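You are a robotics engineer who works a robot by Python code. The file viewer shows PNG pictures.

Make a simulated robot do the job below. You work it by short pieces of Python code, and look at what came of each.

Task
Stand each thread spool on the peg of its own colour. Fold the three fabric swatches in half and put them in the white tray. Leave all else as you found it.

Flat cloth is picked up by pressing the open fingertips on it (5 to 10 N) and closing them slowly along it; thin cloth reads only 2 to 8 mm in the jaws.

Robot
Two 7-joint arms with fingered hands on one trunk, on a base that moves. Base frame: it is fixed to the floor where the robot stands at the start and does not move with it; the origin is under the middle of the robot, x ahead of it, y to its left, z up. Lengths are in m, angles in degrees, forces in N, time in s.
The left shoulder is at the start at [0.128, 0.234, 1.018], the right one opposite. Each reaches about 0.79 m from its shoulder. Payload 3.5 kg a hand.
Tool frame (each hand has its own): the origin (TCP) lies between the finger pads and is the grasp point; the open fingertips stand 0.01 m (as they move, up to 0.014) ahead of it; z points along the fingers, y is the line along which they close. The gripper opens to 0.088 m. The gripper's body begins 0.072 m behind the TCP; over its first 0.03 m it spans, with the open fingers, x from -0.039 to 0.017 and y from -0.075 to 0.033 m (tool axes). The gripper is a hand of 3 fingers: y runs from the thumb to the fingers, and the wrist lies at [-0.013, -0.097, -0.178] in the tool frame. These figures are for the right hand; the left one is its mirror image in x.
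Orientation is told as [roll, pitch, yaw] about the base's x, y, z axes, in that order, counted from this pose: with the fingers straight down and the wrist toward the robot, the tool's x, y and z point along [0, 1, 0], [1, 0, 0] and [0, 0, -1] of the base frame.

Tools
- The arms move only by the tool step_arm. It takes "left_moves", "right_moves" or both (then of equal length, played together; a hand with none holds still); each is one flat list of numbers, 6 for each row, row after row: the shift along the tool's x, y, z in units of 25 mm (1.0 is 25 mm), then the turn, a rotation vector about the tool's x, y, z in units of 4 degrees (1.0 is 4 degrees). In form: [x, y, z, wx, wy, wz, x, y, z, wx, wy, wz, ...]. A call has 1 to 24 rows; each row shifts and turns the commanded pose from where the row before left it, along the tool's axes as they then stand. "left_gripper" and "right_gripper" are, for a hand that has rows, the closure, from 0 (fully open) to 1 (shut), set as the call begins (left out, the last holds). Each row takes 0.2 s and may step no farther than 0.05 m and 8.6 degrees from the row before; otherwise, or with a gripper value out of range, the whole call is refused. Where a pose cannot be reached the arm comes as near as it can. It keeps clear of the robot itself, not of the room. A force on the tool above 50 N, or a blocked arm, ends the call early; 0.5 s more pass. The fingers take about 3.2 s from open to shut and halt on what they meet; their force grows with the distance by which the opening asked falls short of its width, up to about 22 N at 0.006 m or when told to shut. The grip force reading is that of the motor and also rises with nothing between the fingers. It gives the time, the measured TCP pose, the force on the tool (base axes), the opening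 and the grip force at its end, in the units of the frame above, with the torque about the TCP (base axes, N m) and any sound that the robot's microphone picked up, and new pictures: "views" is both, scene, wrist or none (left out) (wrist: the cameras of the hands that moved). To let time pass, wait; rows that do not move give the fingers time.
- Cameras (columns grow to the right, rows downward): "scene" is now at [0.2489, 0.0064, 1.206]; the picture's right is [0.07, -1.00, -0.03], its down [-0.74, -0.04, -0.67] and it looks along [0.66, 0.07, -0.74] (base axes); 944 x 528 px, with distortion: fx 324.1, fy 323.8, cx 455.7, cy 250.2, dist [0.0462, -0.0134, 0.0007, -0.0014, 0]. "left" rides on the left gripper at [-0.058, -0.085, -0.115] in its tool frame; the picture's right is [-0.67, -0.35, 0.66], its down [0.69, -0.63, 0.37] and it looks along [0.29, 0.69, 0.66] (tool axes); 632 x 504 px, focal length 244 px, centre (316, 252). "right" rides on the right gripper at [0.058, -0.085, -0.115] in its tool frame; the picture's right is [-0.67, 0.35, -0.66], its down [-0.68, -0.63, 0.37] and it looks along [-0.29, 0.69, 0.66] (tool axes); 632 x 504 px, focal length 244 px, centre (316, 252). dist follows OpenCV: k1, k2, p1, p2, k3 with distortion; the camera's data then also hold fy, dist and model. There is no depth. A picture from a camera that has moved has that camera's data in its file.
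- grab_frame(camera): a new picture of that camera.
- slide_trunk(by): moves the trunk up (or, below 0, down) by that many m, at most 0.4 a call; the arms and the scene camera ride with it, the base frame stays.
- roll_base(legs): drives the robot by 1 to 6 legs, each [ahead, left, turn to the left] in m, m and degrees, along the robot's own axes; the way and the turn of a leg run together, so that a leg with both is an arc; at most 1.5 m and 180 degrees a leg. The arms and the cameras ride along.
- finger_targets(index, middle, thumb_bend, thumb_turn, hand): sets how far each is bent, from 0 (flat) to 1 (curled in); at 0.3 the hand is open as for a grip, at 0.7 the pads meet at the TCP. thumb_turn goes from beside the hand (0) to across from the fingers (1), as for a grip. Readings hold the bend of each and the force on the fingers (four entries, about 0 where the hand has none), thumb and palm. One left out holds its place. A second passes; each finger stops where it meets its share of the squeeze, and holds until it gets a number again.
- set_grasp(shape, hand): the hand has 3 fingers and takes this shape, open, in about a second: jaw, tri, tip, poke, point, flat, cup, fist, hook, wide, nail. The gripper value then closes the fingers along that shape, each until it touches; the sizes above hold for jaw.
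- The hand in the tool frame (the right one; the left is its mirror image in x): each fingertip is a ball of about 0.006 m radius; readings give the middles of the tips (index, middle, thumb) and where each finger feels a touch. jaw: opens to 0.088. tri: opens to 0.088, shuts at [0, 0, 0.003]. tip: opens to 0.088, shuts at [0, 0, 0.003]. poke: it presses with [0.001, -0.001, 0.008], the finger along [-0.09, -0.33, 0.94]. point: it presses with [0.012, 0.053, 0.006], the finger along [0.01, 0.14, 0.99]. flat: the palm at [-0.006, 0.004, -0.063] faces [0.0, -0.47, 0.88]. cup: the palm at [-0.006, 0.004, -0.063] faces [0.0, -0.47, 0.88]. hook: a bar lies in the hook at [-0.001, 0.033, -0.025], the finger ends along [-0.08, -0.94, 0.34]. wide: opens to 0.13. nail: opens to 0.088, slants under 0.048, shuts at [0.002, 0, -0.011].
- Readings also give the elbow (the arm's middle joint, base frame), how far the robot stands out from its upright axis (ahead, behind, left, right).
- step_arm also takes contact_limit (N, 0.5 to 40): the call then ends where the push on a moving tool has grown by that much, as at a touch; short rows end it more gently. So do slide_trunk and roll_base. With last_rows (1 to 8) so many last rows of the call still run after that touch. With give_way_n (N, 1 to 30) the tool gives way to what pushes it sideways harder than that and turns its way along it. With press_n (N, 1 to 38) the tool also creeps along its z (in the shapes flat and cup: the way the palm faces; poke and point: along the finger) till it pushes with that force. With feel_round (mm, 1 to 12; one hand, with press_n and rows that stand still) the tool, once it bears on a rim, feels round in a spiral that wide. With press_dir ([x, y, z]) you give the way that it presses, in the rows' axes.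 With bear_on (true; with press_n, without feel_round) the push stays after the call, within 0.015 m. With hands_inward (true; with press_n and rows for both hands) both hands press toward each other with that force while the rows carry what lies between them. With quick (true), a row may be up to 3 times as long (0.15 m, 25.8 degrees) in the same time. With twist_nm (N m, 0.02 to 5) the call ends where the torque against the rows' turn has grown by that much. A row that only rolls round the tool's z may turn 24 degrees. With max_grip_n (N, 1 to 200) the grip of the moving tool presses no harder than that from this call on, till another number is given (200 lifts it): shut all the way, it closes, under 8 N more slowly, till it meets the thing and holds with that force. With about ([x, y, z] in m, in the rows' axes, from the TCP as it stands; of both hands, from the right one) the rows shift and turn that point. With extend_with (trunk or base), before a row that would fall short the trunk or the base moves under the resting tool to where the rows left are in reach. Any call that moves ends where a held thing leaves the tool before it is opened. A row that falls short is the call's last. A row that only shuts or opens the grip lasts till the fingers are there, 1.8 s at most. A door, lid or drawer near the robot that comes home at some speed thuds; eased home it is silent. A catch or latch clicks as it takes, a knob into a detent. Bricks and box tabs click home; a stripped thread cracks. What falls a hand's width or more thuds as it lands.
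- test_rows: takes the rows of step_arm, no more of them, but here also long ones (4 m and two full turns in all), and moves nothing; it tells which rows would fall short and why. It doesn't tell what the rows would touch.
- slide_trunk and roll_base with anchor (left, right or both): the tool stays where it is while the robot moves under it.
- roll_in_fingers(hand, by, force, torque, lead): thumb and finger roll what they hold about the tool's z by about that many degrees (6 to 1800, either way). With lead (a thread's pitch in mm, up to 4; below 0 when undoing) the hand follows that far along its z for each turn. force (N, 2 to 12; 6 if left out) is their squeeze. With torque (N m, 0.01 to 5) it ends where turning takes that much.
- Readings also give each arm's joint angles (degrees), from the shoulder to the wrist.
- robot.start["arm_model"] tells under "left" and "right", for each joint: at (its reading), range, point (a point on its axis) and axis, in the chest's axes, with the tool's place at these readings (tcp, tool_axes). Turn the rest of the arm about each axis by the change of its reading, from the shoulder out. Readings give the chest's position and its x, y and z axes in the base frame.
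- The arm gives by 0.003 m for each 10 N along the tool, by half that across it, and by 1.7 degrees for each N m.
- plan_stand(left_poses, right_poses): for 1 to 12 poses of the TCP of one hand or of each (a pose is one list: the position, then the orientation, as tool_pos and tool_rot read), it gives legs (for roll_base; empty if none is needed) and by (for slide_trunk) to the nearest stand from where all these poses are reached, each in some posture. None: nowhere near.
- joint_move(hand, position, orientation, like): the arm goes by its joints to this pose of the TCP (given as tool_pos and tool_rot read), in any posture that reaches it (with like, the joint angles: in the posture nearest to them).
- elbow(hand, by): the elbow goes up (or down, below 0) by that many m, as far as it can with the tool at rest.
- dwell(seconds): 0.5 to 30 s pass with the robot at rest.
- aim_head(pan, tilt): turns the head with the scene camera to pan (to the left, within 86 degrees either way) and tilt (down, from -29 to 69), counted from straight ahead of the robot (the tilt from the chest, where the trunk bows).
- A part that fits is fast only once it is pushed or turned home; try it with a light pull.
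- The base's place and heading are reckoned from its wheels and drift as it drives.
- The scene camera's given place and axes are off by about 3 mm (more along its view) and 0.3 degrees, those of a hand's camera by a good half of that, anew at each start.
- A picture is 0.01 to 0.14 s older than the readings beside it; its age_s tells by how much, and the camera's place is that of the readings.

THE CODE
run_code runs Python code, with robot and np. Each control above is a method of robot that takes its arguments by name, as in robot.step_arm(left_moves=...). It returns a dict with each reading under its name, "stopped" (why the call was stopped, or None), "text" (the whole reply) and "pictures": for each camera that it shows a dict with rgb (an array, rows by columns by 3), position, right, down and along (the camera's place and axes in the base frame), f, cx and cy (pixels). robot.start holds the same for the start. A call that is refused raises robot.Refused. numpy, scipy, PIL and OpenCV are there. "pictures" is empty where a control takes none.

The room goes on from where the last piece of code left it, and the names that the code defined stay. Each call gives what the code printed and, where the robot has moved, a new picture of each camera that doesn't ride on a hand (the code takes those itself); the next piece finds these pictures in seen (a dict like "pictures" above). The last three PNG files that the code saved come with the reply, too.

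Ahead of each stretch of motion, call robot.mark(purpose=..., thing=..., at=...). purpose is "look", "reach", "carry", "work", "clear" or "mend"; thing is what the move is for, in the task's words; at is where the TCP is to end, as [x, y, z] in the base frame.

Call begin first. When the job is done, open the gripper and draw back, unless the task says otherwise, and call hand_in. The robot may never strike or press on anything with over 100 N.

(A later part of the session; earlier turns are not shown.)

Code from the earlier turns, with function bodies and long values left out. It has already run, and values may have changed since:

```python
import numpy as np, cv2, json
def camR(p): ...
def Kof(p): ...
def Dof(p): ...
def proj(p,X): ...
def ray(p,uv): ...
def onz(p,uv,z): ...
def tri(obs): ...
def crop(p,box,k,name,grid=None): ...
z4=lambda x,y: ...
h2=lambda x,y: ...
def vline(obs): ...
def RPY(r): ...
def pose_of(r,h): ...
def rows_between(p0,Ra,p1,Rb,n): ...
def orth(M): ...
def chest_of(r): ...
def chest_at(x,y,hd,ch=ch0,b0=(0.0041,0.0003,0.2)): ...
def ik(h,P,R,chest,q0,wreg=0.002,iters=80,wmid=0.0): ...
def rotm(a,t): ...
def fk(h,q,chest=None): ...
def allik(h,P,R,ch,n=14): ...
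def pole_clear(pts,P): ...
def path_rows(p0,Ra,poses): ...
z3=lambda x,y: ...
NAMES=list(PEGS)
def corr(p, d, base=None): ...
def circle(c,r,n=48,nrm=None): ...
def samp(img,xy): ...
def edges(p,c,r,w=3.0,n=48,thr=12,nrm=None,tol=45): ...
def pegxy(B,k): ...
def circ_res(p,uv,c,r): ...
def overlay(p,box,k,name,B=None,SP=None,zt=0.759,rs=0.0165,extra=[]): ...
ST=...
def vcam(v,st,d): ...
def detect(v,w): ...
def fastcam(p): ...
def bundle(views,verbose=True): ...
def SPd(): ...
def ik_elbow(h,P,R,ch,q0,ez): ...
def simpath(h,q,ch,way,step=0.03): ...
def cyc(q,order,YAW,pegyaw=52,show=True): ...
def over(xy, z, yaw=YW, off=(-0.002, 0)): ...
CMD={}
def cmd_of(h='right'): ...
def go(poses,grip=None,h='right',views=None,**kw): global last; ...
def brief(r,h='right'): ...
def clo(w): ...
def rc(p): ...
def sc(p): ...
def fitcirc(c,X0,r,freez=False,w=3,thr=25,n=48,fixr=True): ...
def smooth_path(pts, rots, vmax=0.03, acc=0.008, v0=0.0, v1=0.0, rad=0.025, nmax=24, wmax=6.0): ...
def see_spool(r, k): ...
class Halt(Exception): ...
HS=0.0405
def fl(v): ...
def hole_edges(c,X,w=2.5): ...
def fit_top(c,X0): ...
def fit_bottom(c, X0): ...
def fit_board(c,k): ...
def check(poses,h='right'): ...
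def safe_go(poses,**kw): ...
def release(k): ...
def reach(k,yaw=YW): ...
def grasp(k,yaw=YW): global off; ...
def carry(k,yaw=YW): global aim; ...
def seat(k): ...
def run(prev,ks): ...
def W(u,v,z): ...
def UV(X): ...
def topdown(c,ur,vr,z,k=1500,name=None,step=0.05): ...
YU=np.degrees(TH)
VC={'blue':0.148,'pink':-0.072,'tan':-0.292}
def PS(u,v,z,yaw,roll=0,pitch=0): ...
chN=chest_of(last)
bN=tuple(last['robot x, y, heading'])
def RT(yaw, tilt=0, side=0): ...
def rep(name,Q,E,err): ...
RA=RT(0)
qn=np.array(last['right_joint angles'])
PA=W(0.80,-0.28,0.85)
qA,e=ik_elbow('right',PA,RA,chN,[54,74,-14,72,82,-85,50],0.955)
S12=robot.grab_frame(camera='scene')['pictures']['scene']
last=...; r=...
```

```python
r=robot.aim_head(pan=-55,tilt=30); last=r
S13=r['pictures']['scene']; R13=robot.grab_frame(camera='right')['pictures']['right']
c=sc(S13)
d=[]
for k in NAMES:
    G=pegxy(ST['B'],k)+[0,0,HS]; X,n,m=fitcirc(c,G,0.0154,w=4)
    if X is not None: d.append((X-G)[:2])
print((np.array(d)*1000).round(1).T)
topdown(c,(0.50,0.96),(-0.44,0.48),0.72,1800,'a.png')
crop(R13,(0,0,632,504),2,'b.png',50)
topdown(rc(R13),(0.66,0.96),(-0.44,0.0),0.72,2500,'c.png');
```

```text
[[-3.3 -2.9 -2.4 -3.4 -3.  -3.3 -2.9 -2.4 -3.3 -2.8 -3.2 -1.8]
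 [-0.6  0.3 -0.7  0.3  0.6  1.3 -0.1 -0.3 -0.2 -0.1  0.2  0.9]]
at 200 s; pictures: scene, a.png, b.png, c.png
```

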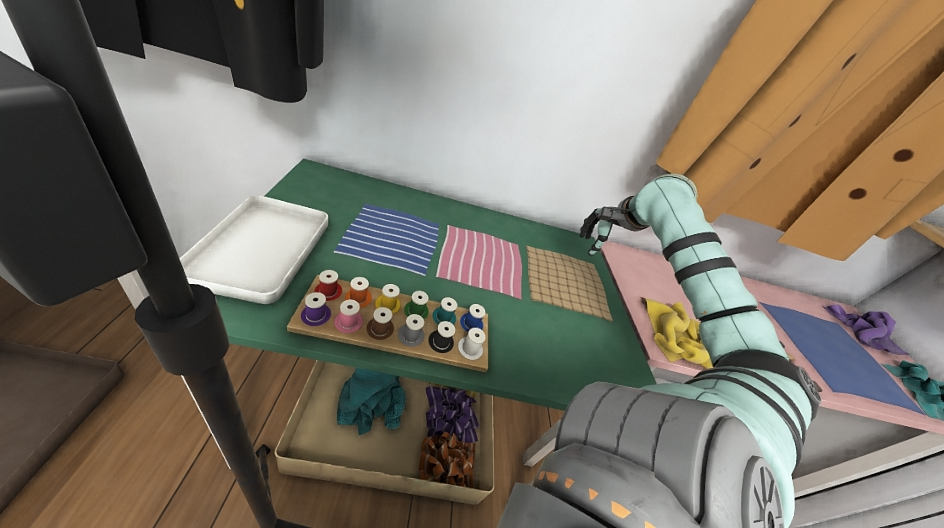

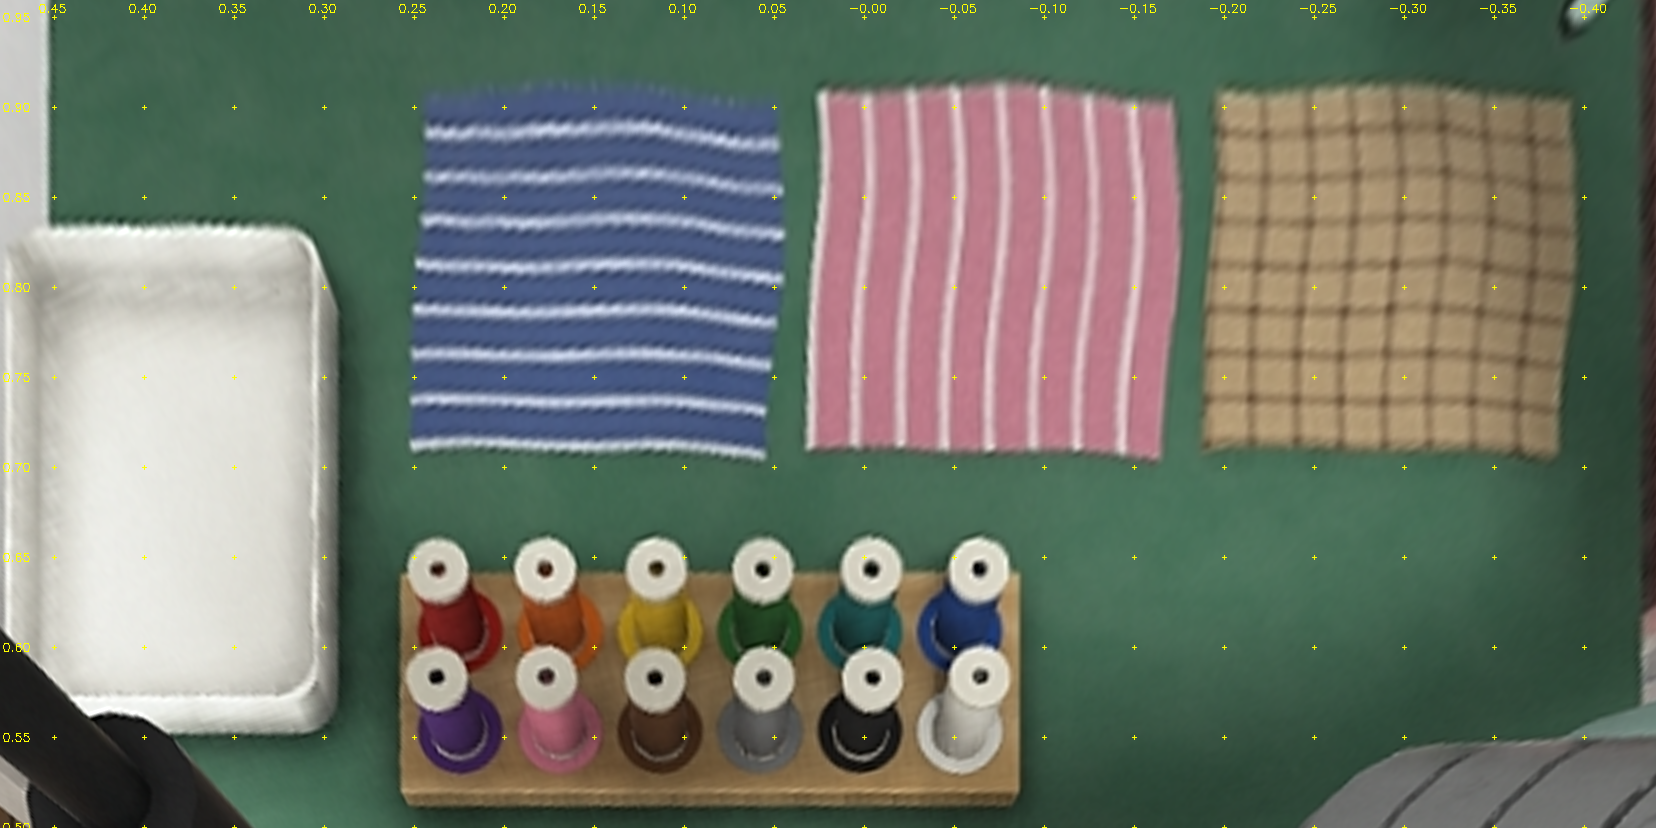

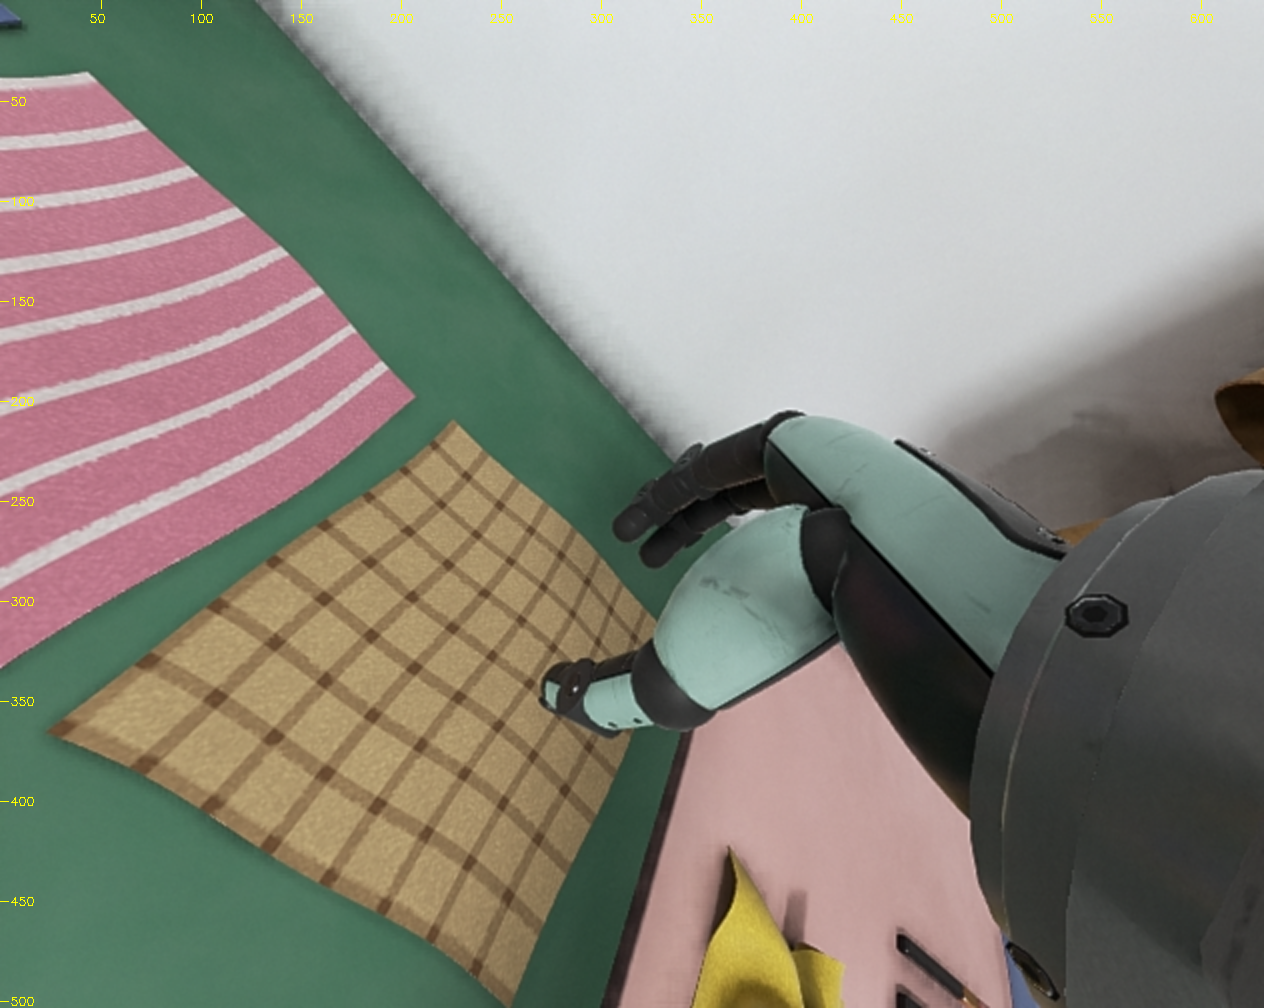

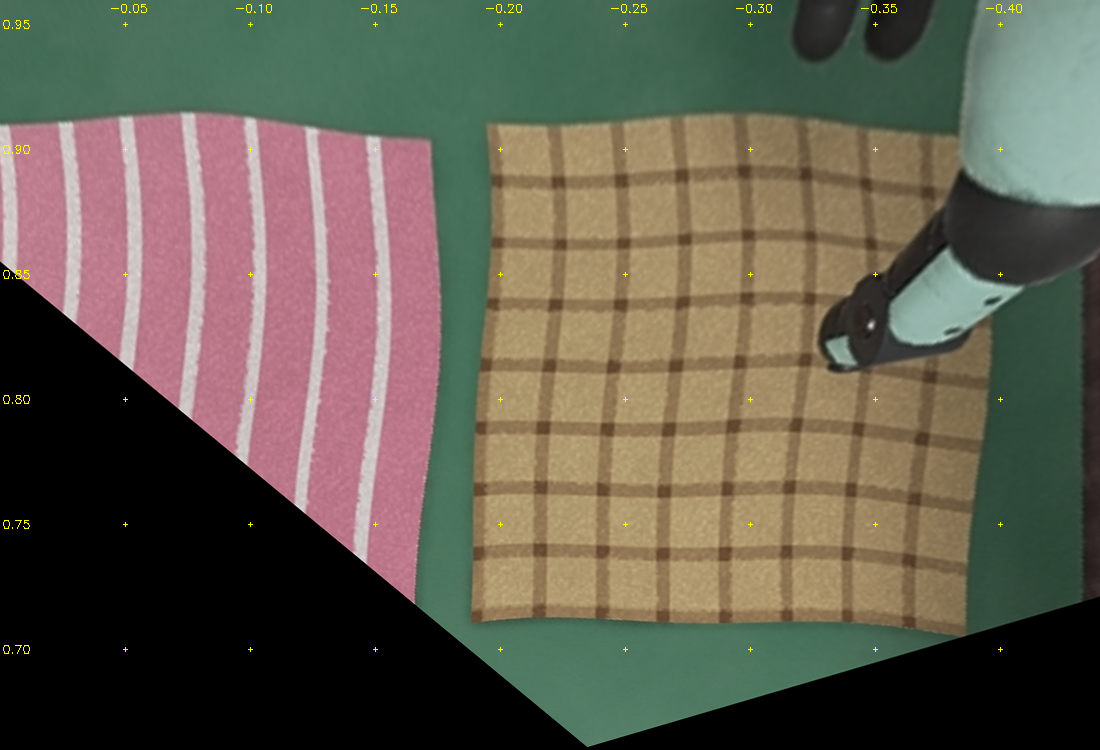

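```python
CMD['right']=pose_of(last,'right'); CMD['right']=(CMD['right'][0],RPY([0,0.0,last['right_tool_rot'][2]]))
print(last['right_tool_pos'],last['right_tool_rot'],last['right_width'])
RF=RT(-2)
Pp=W(0.883,-0.293,0.735); p0,Ra=CMD['right']
poses=smooth_path([p0,W(0.878,-0.292,0.775),Pp],[(0,Ra),(0.7,RF)],vmax=0.03,acc=0.007,rad=0.04)
mg,er,E,Q,t=check(poses); print(mg,er,t,Q[-1].round(0),E[-1].round(2))
robot.mark(purpose='reach',thing='checked fabric swatch, far edge',at=fl([Pp[0],Pp[1],0.729]))
r=go(poses,grip=clo(0.037),views='wrist'); brief(r)
R14=r['pictures']['right']
topdown(rc(R14),(0.78,0.95),(-0.41,-0.18),0.72,4000,'c.png',step=0.025)
crop(R14,(150,150,450,450),3,'a.png',50);
```

```text
[0.8276, -0.1756, 0.8498] [0.0, 0.1, 7.3] 0.0475
33.56986767035018 1.5274649096941318e-07 every row is in reach [-11.  63.  54.  58.  75. -69.  25.] [ 0.53 -0.23  0.9 ]
t 203.4 stop None pos [0.9123, -0.181, 0.7356] [-0.2, -0.1, 5.2] err [-0.3 -0.3  0.6] F [0.2, 0.2, 0.5] w 0.0372 gf 0.2 [0.0, 0.1, 0.1, 0.1, 0.1, 0.0] 
   q [-11.9, 62.7, 53.7, 58.4, 74.7, -68.5, 25.2] elb [0.529, -0.232, 0.904] tips [[0.005, 0.0255, 0.0018], [-0.0088, 0.0234, 0.0027], [-0.0004, -0.025, 0.0025]]
at 203 s; pictures: scene, c.png, a.png
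```

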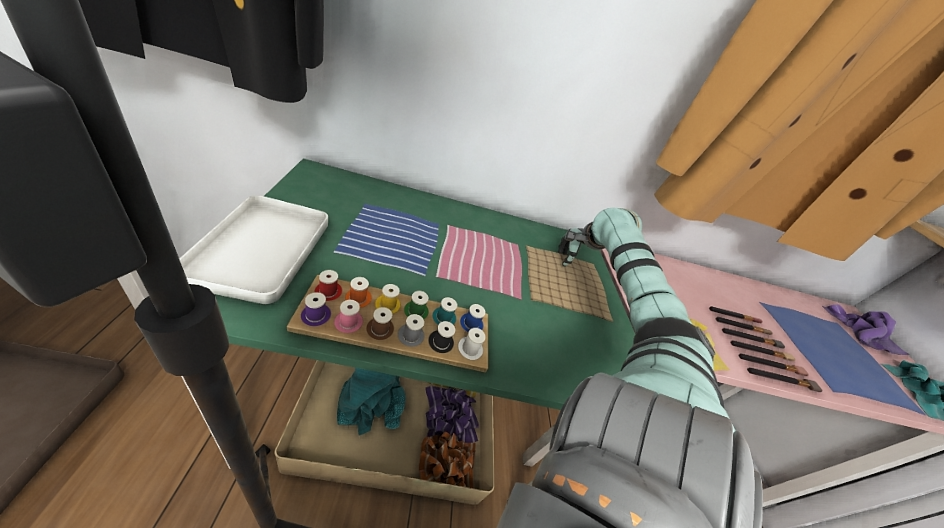

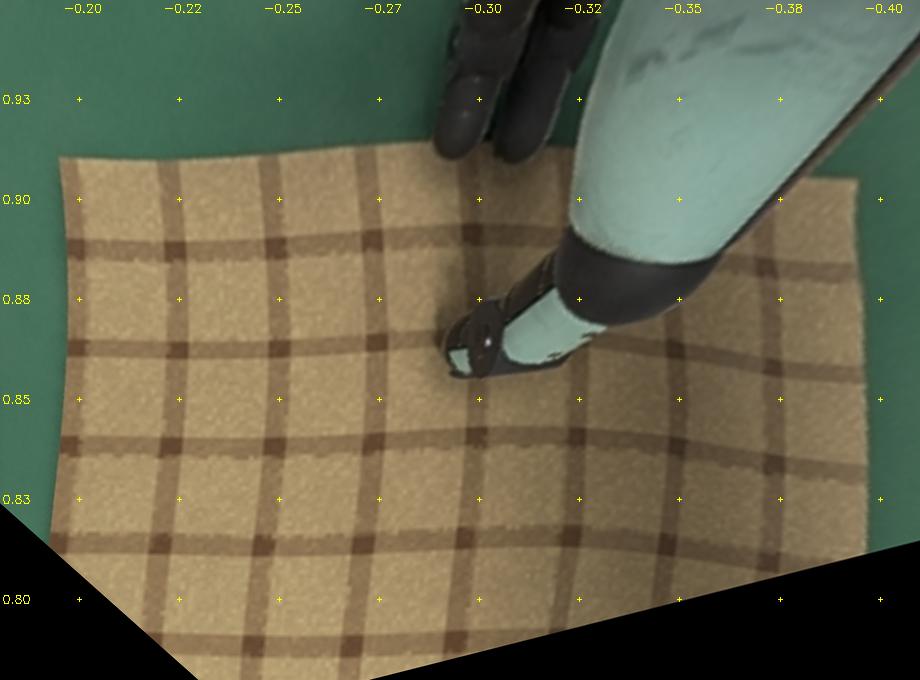

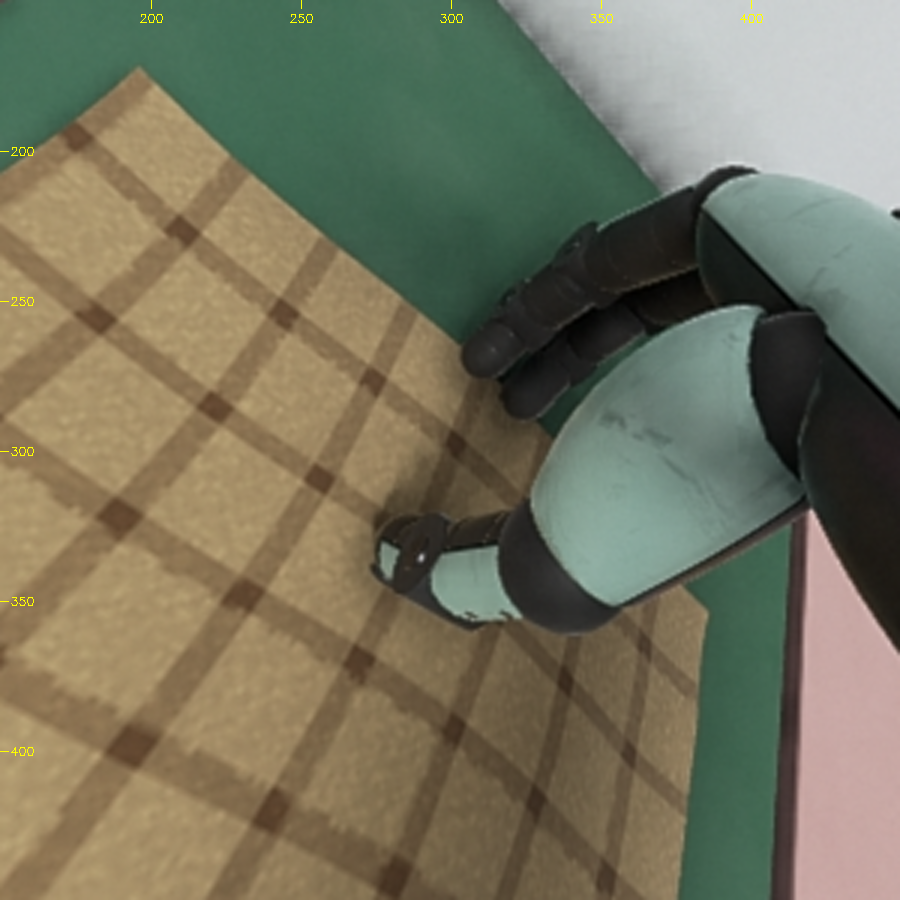

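```python
robot.mark(purpose='work',thing='pinch the checked fabric swatch',at=fl([Pp[0],Pp[1],0.728]))
Z6=[0.0]*6
r=robot.step_arm(right_moves=Z6*3,press_n=7,max_grip_n=200); last=r; brief(r)
r=robot.step_arm(right_moves=Z6*9,press_n=7,right_gripper=1.0,views='wrist'); last=r; brief(r)
R15=r['pictures']['right']
topdown(rc(R15),(0.70,0.95),(-0.41,-0.18),0.72,3500,'c.png',step=0.025)
crop(R15,(150,150,450,450),3,'a.png',50);
```

```text
t 204.4 stop None pos [0.9121, -0.1805, 0.7305] [-0.2, -0.3, 5.2] err [-0.5  0.2 -4.5] F [0.3, -0.3, 4.9] w 0.0374 gf 0.1 [0.0, 0.0, 0.1, 0.1, 0.0, 0.1] 
   q [-11.3, 62.3, 53.1, 58.0, 74.1, -67.5, 24.7] elb [0.528, -0.231, 0.901] tips [[0.0046, 0.0244, 0.0036], [-0.0088, 0.0234, 0.0027], [-0.0004, -0.025, 0.0025]]
t 208.2 stop None pos [0.913, -0.1804, 0.7293] [-0.2, -0.4, 5.1] err [ 0.4  0.3 -5.7] F [2.8, -0.7, 5.4] w 0.0084 gf 21.4 [0.1, 0.0, 0.0, 0.0, 0.1, 0.1] 
   q [-11.0, 62.3, 52.9, 57.6, 73.9, -67.1, 24.4] elb [0.529, -0.23, 0.901] tips [[0.0049, 0.0111, 0.0026], [-0.01, 0.0116, 0.0014], [0.0003, 0.0059, -0.0024]]
at 208 s; pictures: scene, c.png, a.png
```

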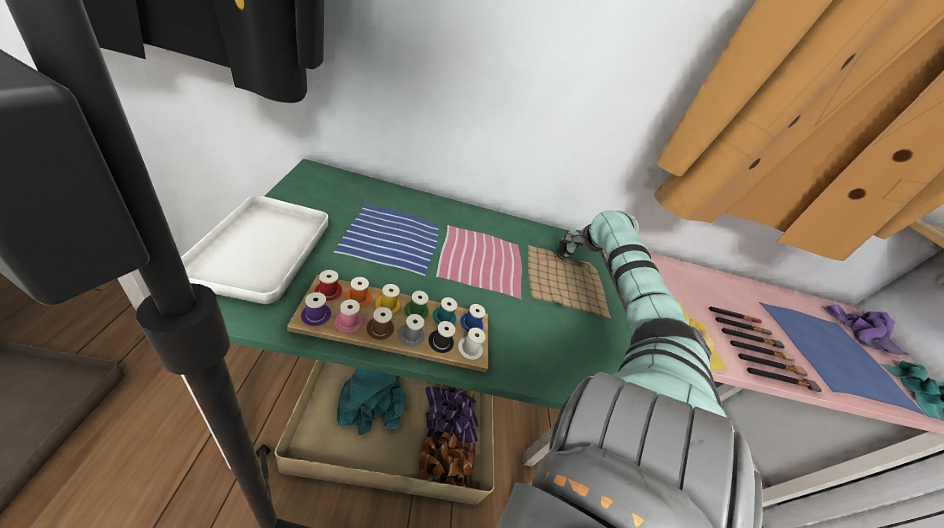

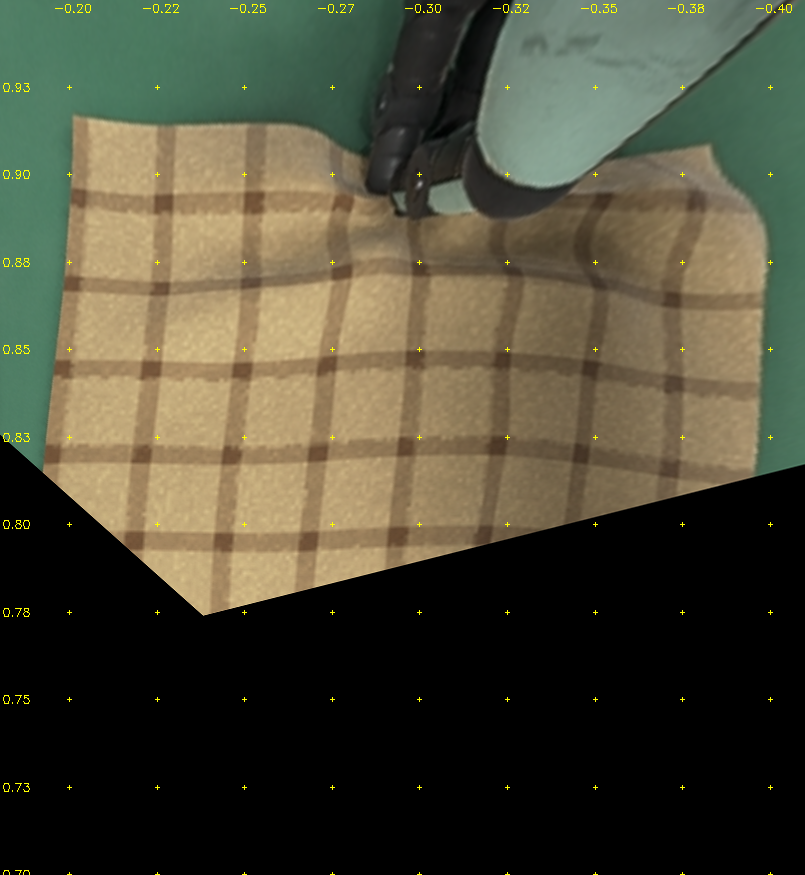

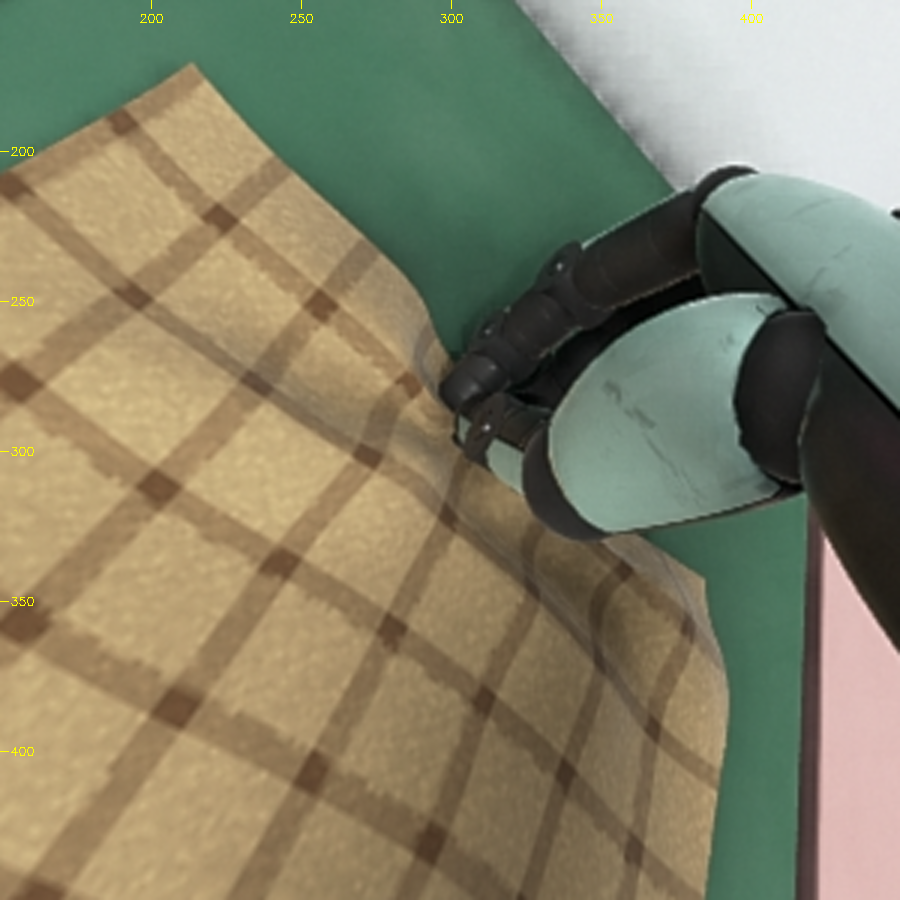

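```python
Pm,_=pose_of(last,'right'); CMD['right']=(Pm-[0,0,0.0015],RF)
robot.mark(purpose='work',thing='fold the checked fabric swatch',at=fl(W(0.724,-0.287,0.735)))
r=go([(W(0.882,-0.293,0.734),RF),(W(0.879,-0.293,0.743),RF),(W(0.873,-0.2928,0.753),RF),(W(0.865,-0.2925,0.762),RF)],views='both'); brief(r)
R16=r['pictures']['right']; S16=r['pictures']['scene']
crop(R16,(50,100,450,504),3,'a.png',50); crop(S16,(490,200,650,340),7,'b.png');
```

```text
t 209.6 stop None pos [0.8941, -0.1826, 0.7606] [-0.2, -0.1, 5.2] err [-0.6 -0.1 -1.4] F [0.8, 0.2, -0.6] w 0.0077 gf 22.1 [0.0, 0.1, 0.0, 0.0, 0.0, 0.1] 
   q [-18.1, 61.2, 57.8, 67.4, 76.7, -73.1, 31.1] elb [0.514, -0.254, 0.911] tips [[0.006, 0.0068, -0.0007], [-0.01, 0.0116, 0.0014], [0.0, 0.0077, -0.0032]]
at 210 s; pictures: scene, a.png, b.png
```

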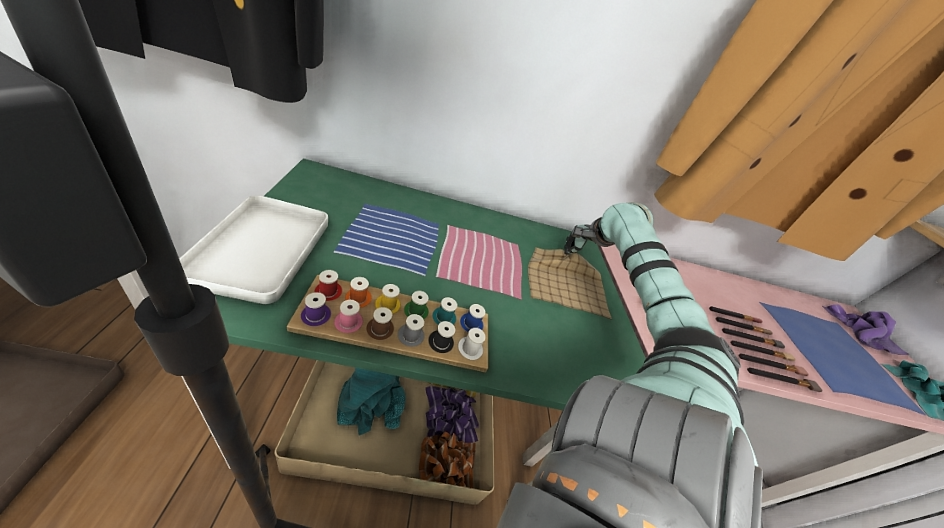

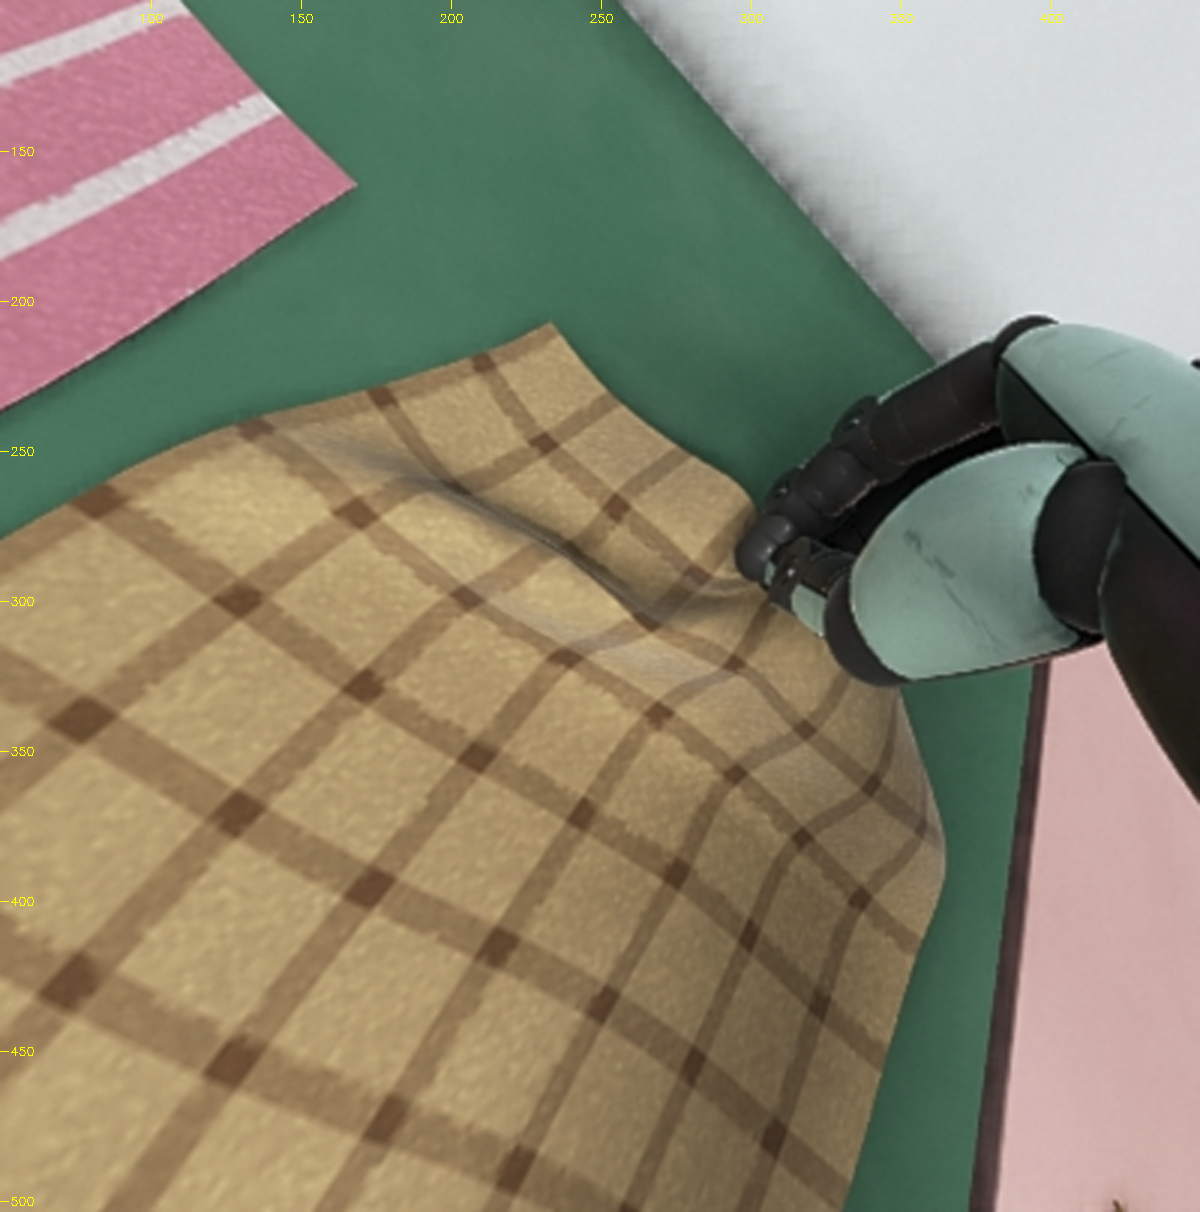

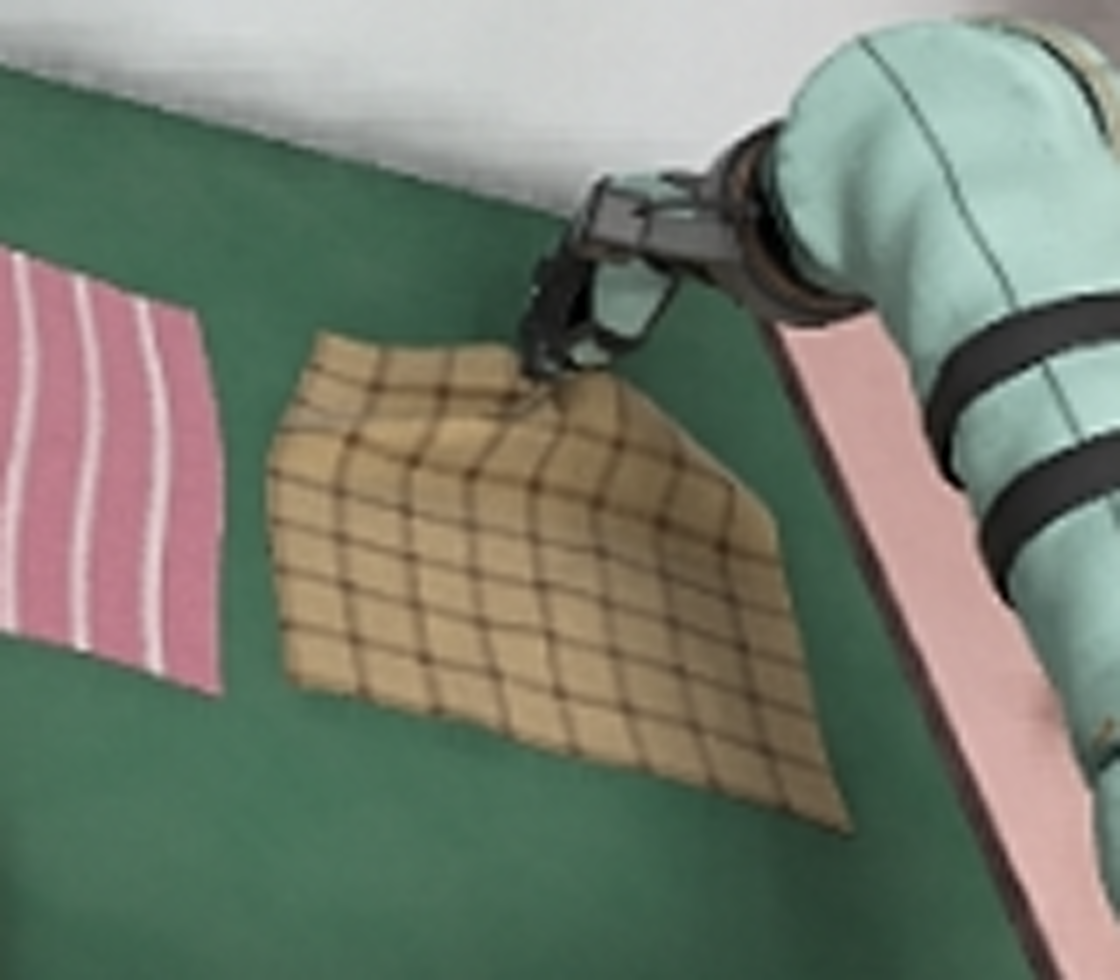

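```python
robot.mark(purpose='mend',thing='checked fabric swatch: lay the edge back to fold by its corners',at=fl(W(0.887,-0.293,0.733)))
r=go([(W(0.873,-0.2928,0.753),RF),(W(0.881,-0.293,0.742),RF),(W(0.887,-0.293,0.733),RF)]); brief(r)
robot.mark(purpose='clear',thing='checked fabric swatch',at=fl(W(0.882,-0.28,0.765)))
p=W(0.887,-0.293,0.733)
r=go([(p,RF)]*4+[(W(0.887,-0.293,0.740),RF),(W(0.886,-0.289,0.753),RF),(W(0.882,-0.28,0.765),RF)],grip=clo(0.036),views='both'); brief(r)
R17=r['pictures']['right']; S17=r['pictures']['scene']
topdown(rc(R17),(0.70,0.95),(-0.41,-0.16),0.72,3500,'c.png',step=0.025)
topdown(sc(S17),(0.68,0.95),(-0.41,-0.16),0.72,3500,'b.png',step=0.025)
crop(R17,(50,100,450,504),3,'a.png',50);
```

```text
t 210.6 stop None pos [0.9162, -0.1802, 0.7323] [-0.2, -0.1, 5.2] err [-0.4  0.  -0.7] F [0.7, -0.3, 0.6] w 0.0077 gf 21.8 [0.0, 0.1, 0.0, 0.1, 0.0, 0.0] 
   q [-10.6, 63.3, 52.7, 56.2, 74.7, -67.5, 23.9] elb [0.532, -0.227, 0.904] tips [[0.006, 0.0068, -0.0007], [-0.01, 0.0116, 0.0014], [0.0, 0.0077, -0.0032]]
t 213.2 stop None pos [0.9095, -0.1678, 0.763] [-0.2, -0.1, 5.1] err [-0.5  0.2 -2. ] F [0.8, -0.9, -1.6] w 0.0365 gf 0.1 [0.0, 0.0, 0.0, 0.1, 0.0, 0.0] 
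   q [-14.3, 64.3, 55.0, 62.9, 76.1, -72.5, 30.7] elb [0.529, -0.238, 0.915] tips [[0.0043, 0.0247, 0.0028], [-0.0093, 0.024, 0.0027], [0.0004, -0.0253, 0.0015]]
at 213 s; pictures: scene, c.png, b.png, a.png
```

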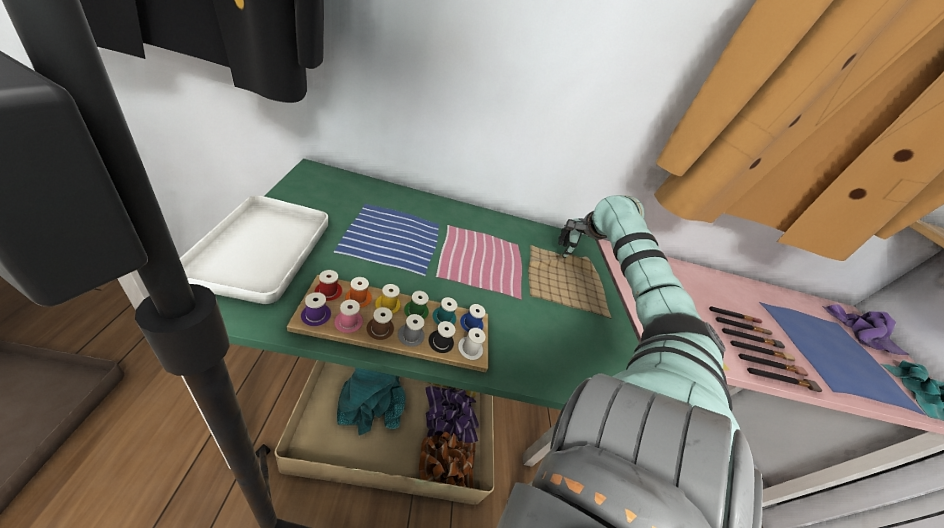

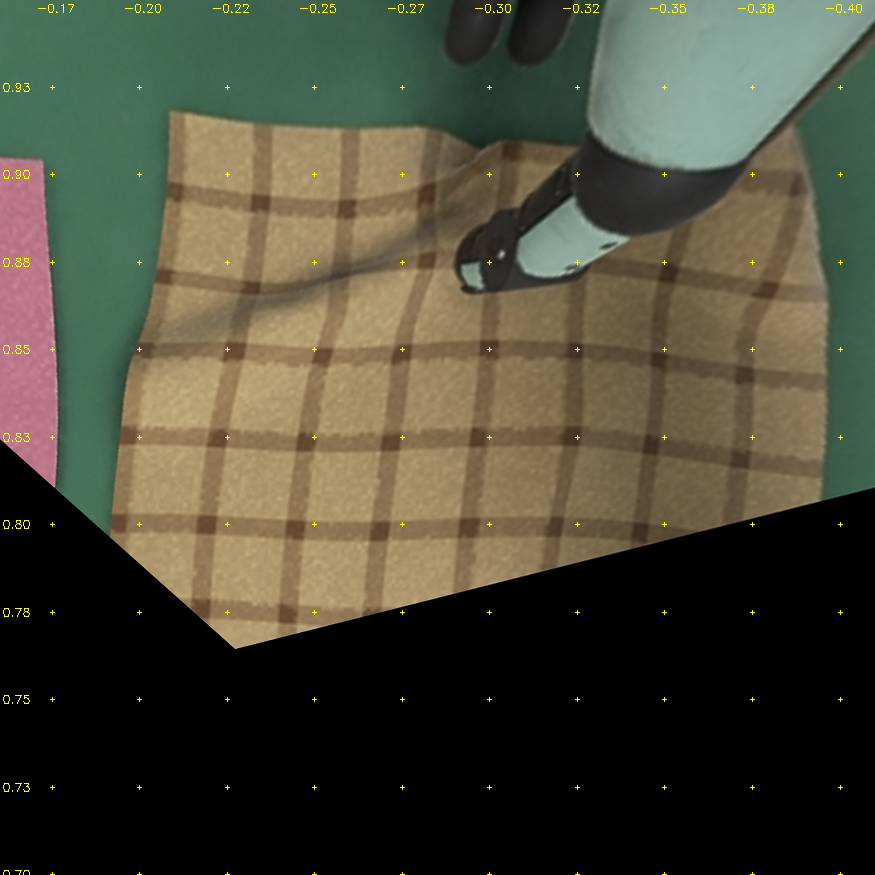

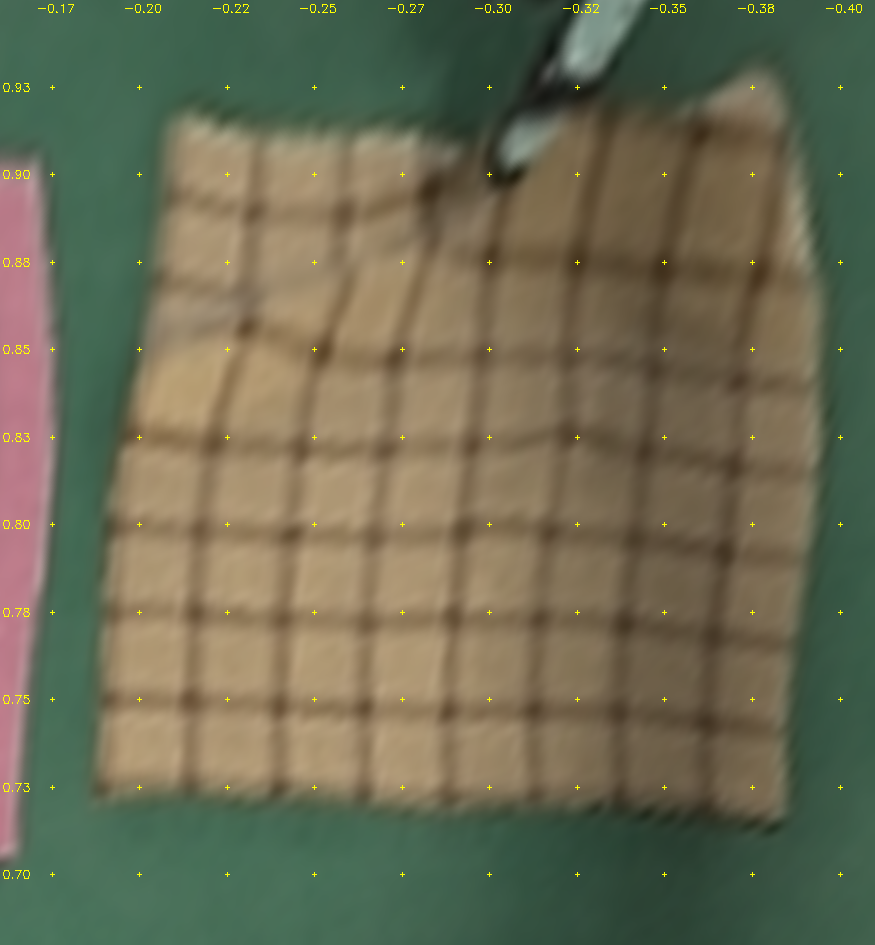

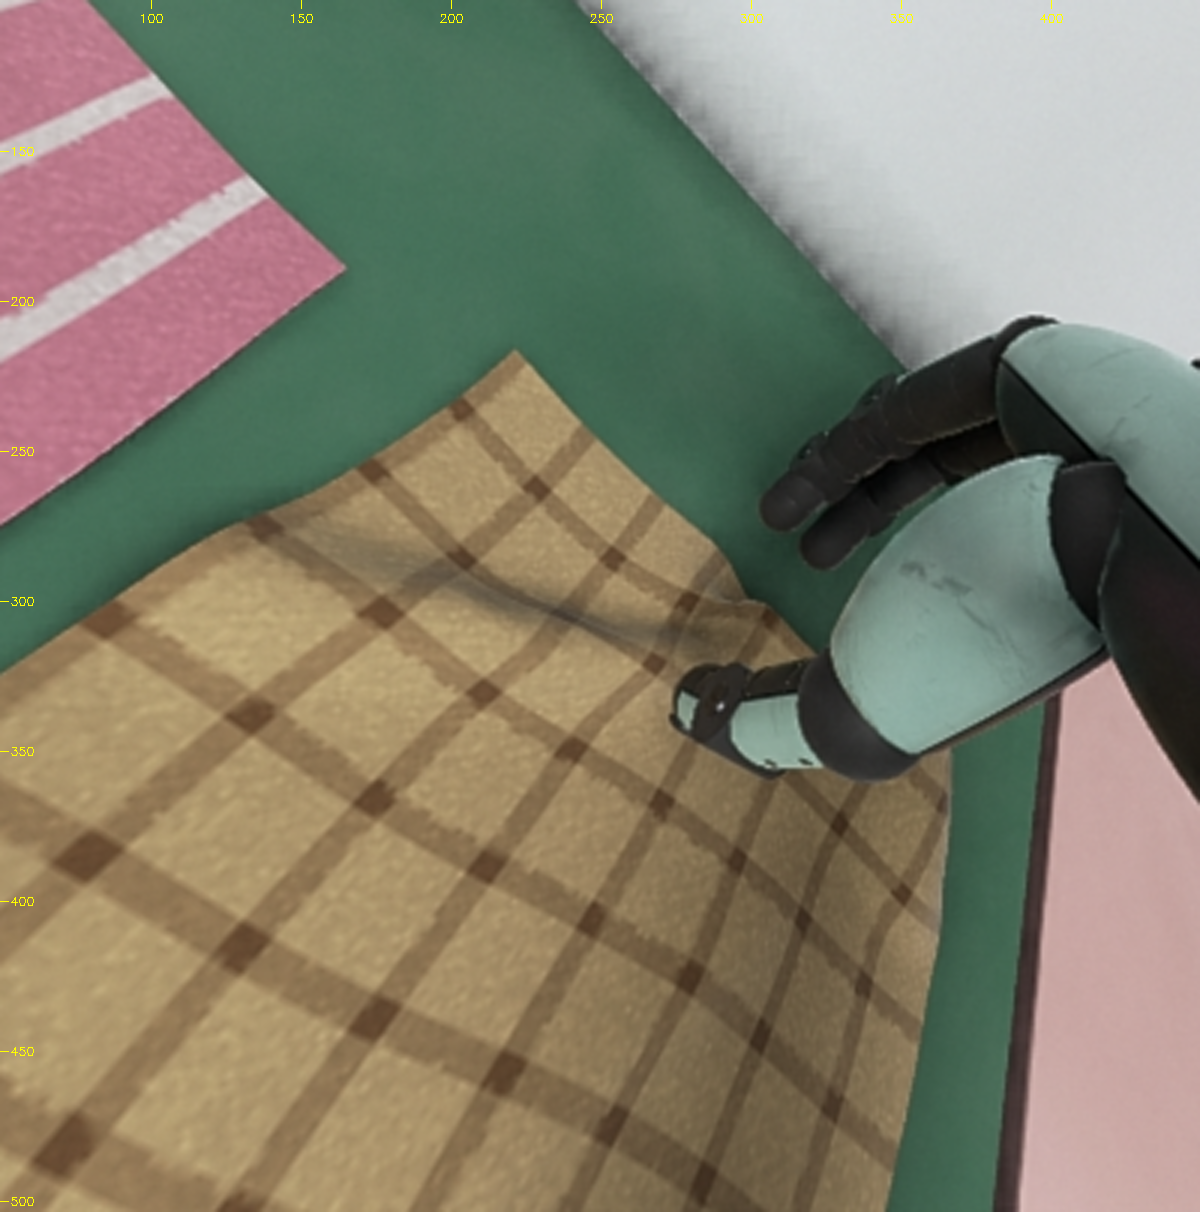

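```python
crop(S17,(515,230,625,330),11,'a.png',10)
crop(R17,(260,250,420,450),6,'b.png',20)
import shutil,importlib
print(shutil.which('gcc'),shutil.which('cc'),[m for m in ('numba','torch','matplotlib') if importlib.util.find_spec(m)])
def uvz(X): X=np.array(X); return np.r_[UV(X)[0],X[2]].round(4)
def at_td(u,v,c,z=0.72): return proj(c,W(u,v,z))[0]
for name,(a,b) in {'row1 col4':((0.907,-0.306),(0.905,-0.305)),'row2 col7':((0.867,-0.379),(0.872,-0.378)),'row1 col7':((0.898,-0.388),(0.912,-0.383)),'corner L':((0.918,-0.209),(0.918,-0.209)),'row2 right':((0.866,-0.396),(0.870,-0.394))}.items():
    X,res=tri([(rc(R17),at_td(*a,rc(R17))),(sc(S17),at_td(*b,sc(S17)))]); print(name,uvz(X),res)
```

```text
None None []
row1 col4 [ 0.9089 -0.3074  0.7172] [array([-0.2, -0.1]), array([0.1, 0. ])]
row2 col7 [ 0.8644 -0.3728  0.7258] [array([-0.2, -0. ]), array([ 0., -0.])]
row1 col7 [ 0.8852 -0.3656  0.7396] [array([-0.9, -0.1]), array([ 0.2, -0.1])]
corner L [ 0.918 -0.209  0.72 ] [array([0., 0.]), array([ 0., -0.])]
row2 right [ 0.8636 -0.3896  0.7251] [array([-0.5, -0.1]), array([ 0.1, -0.1])]
at 213 s; pictures: a.png, b.png
```

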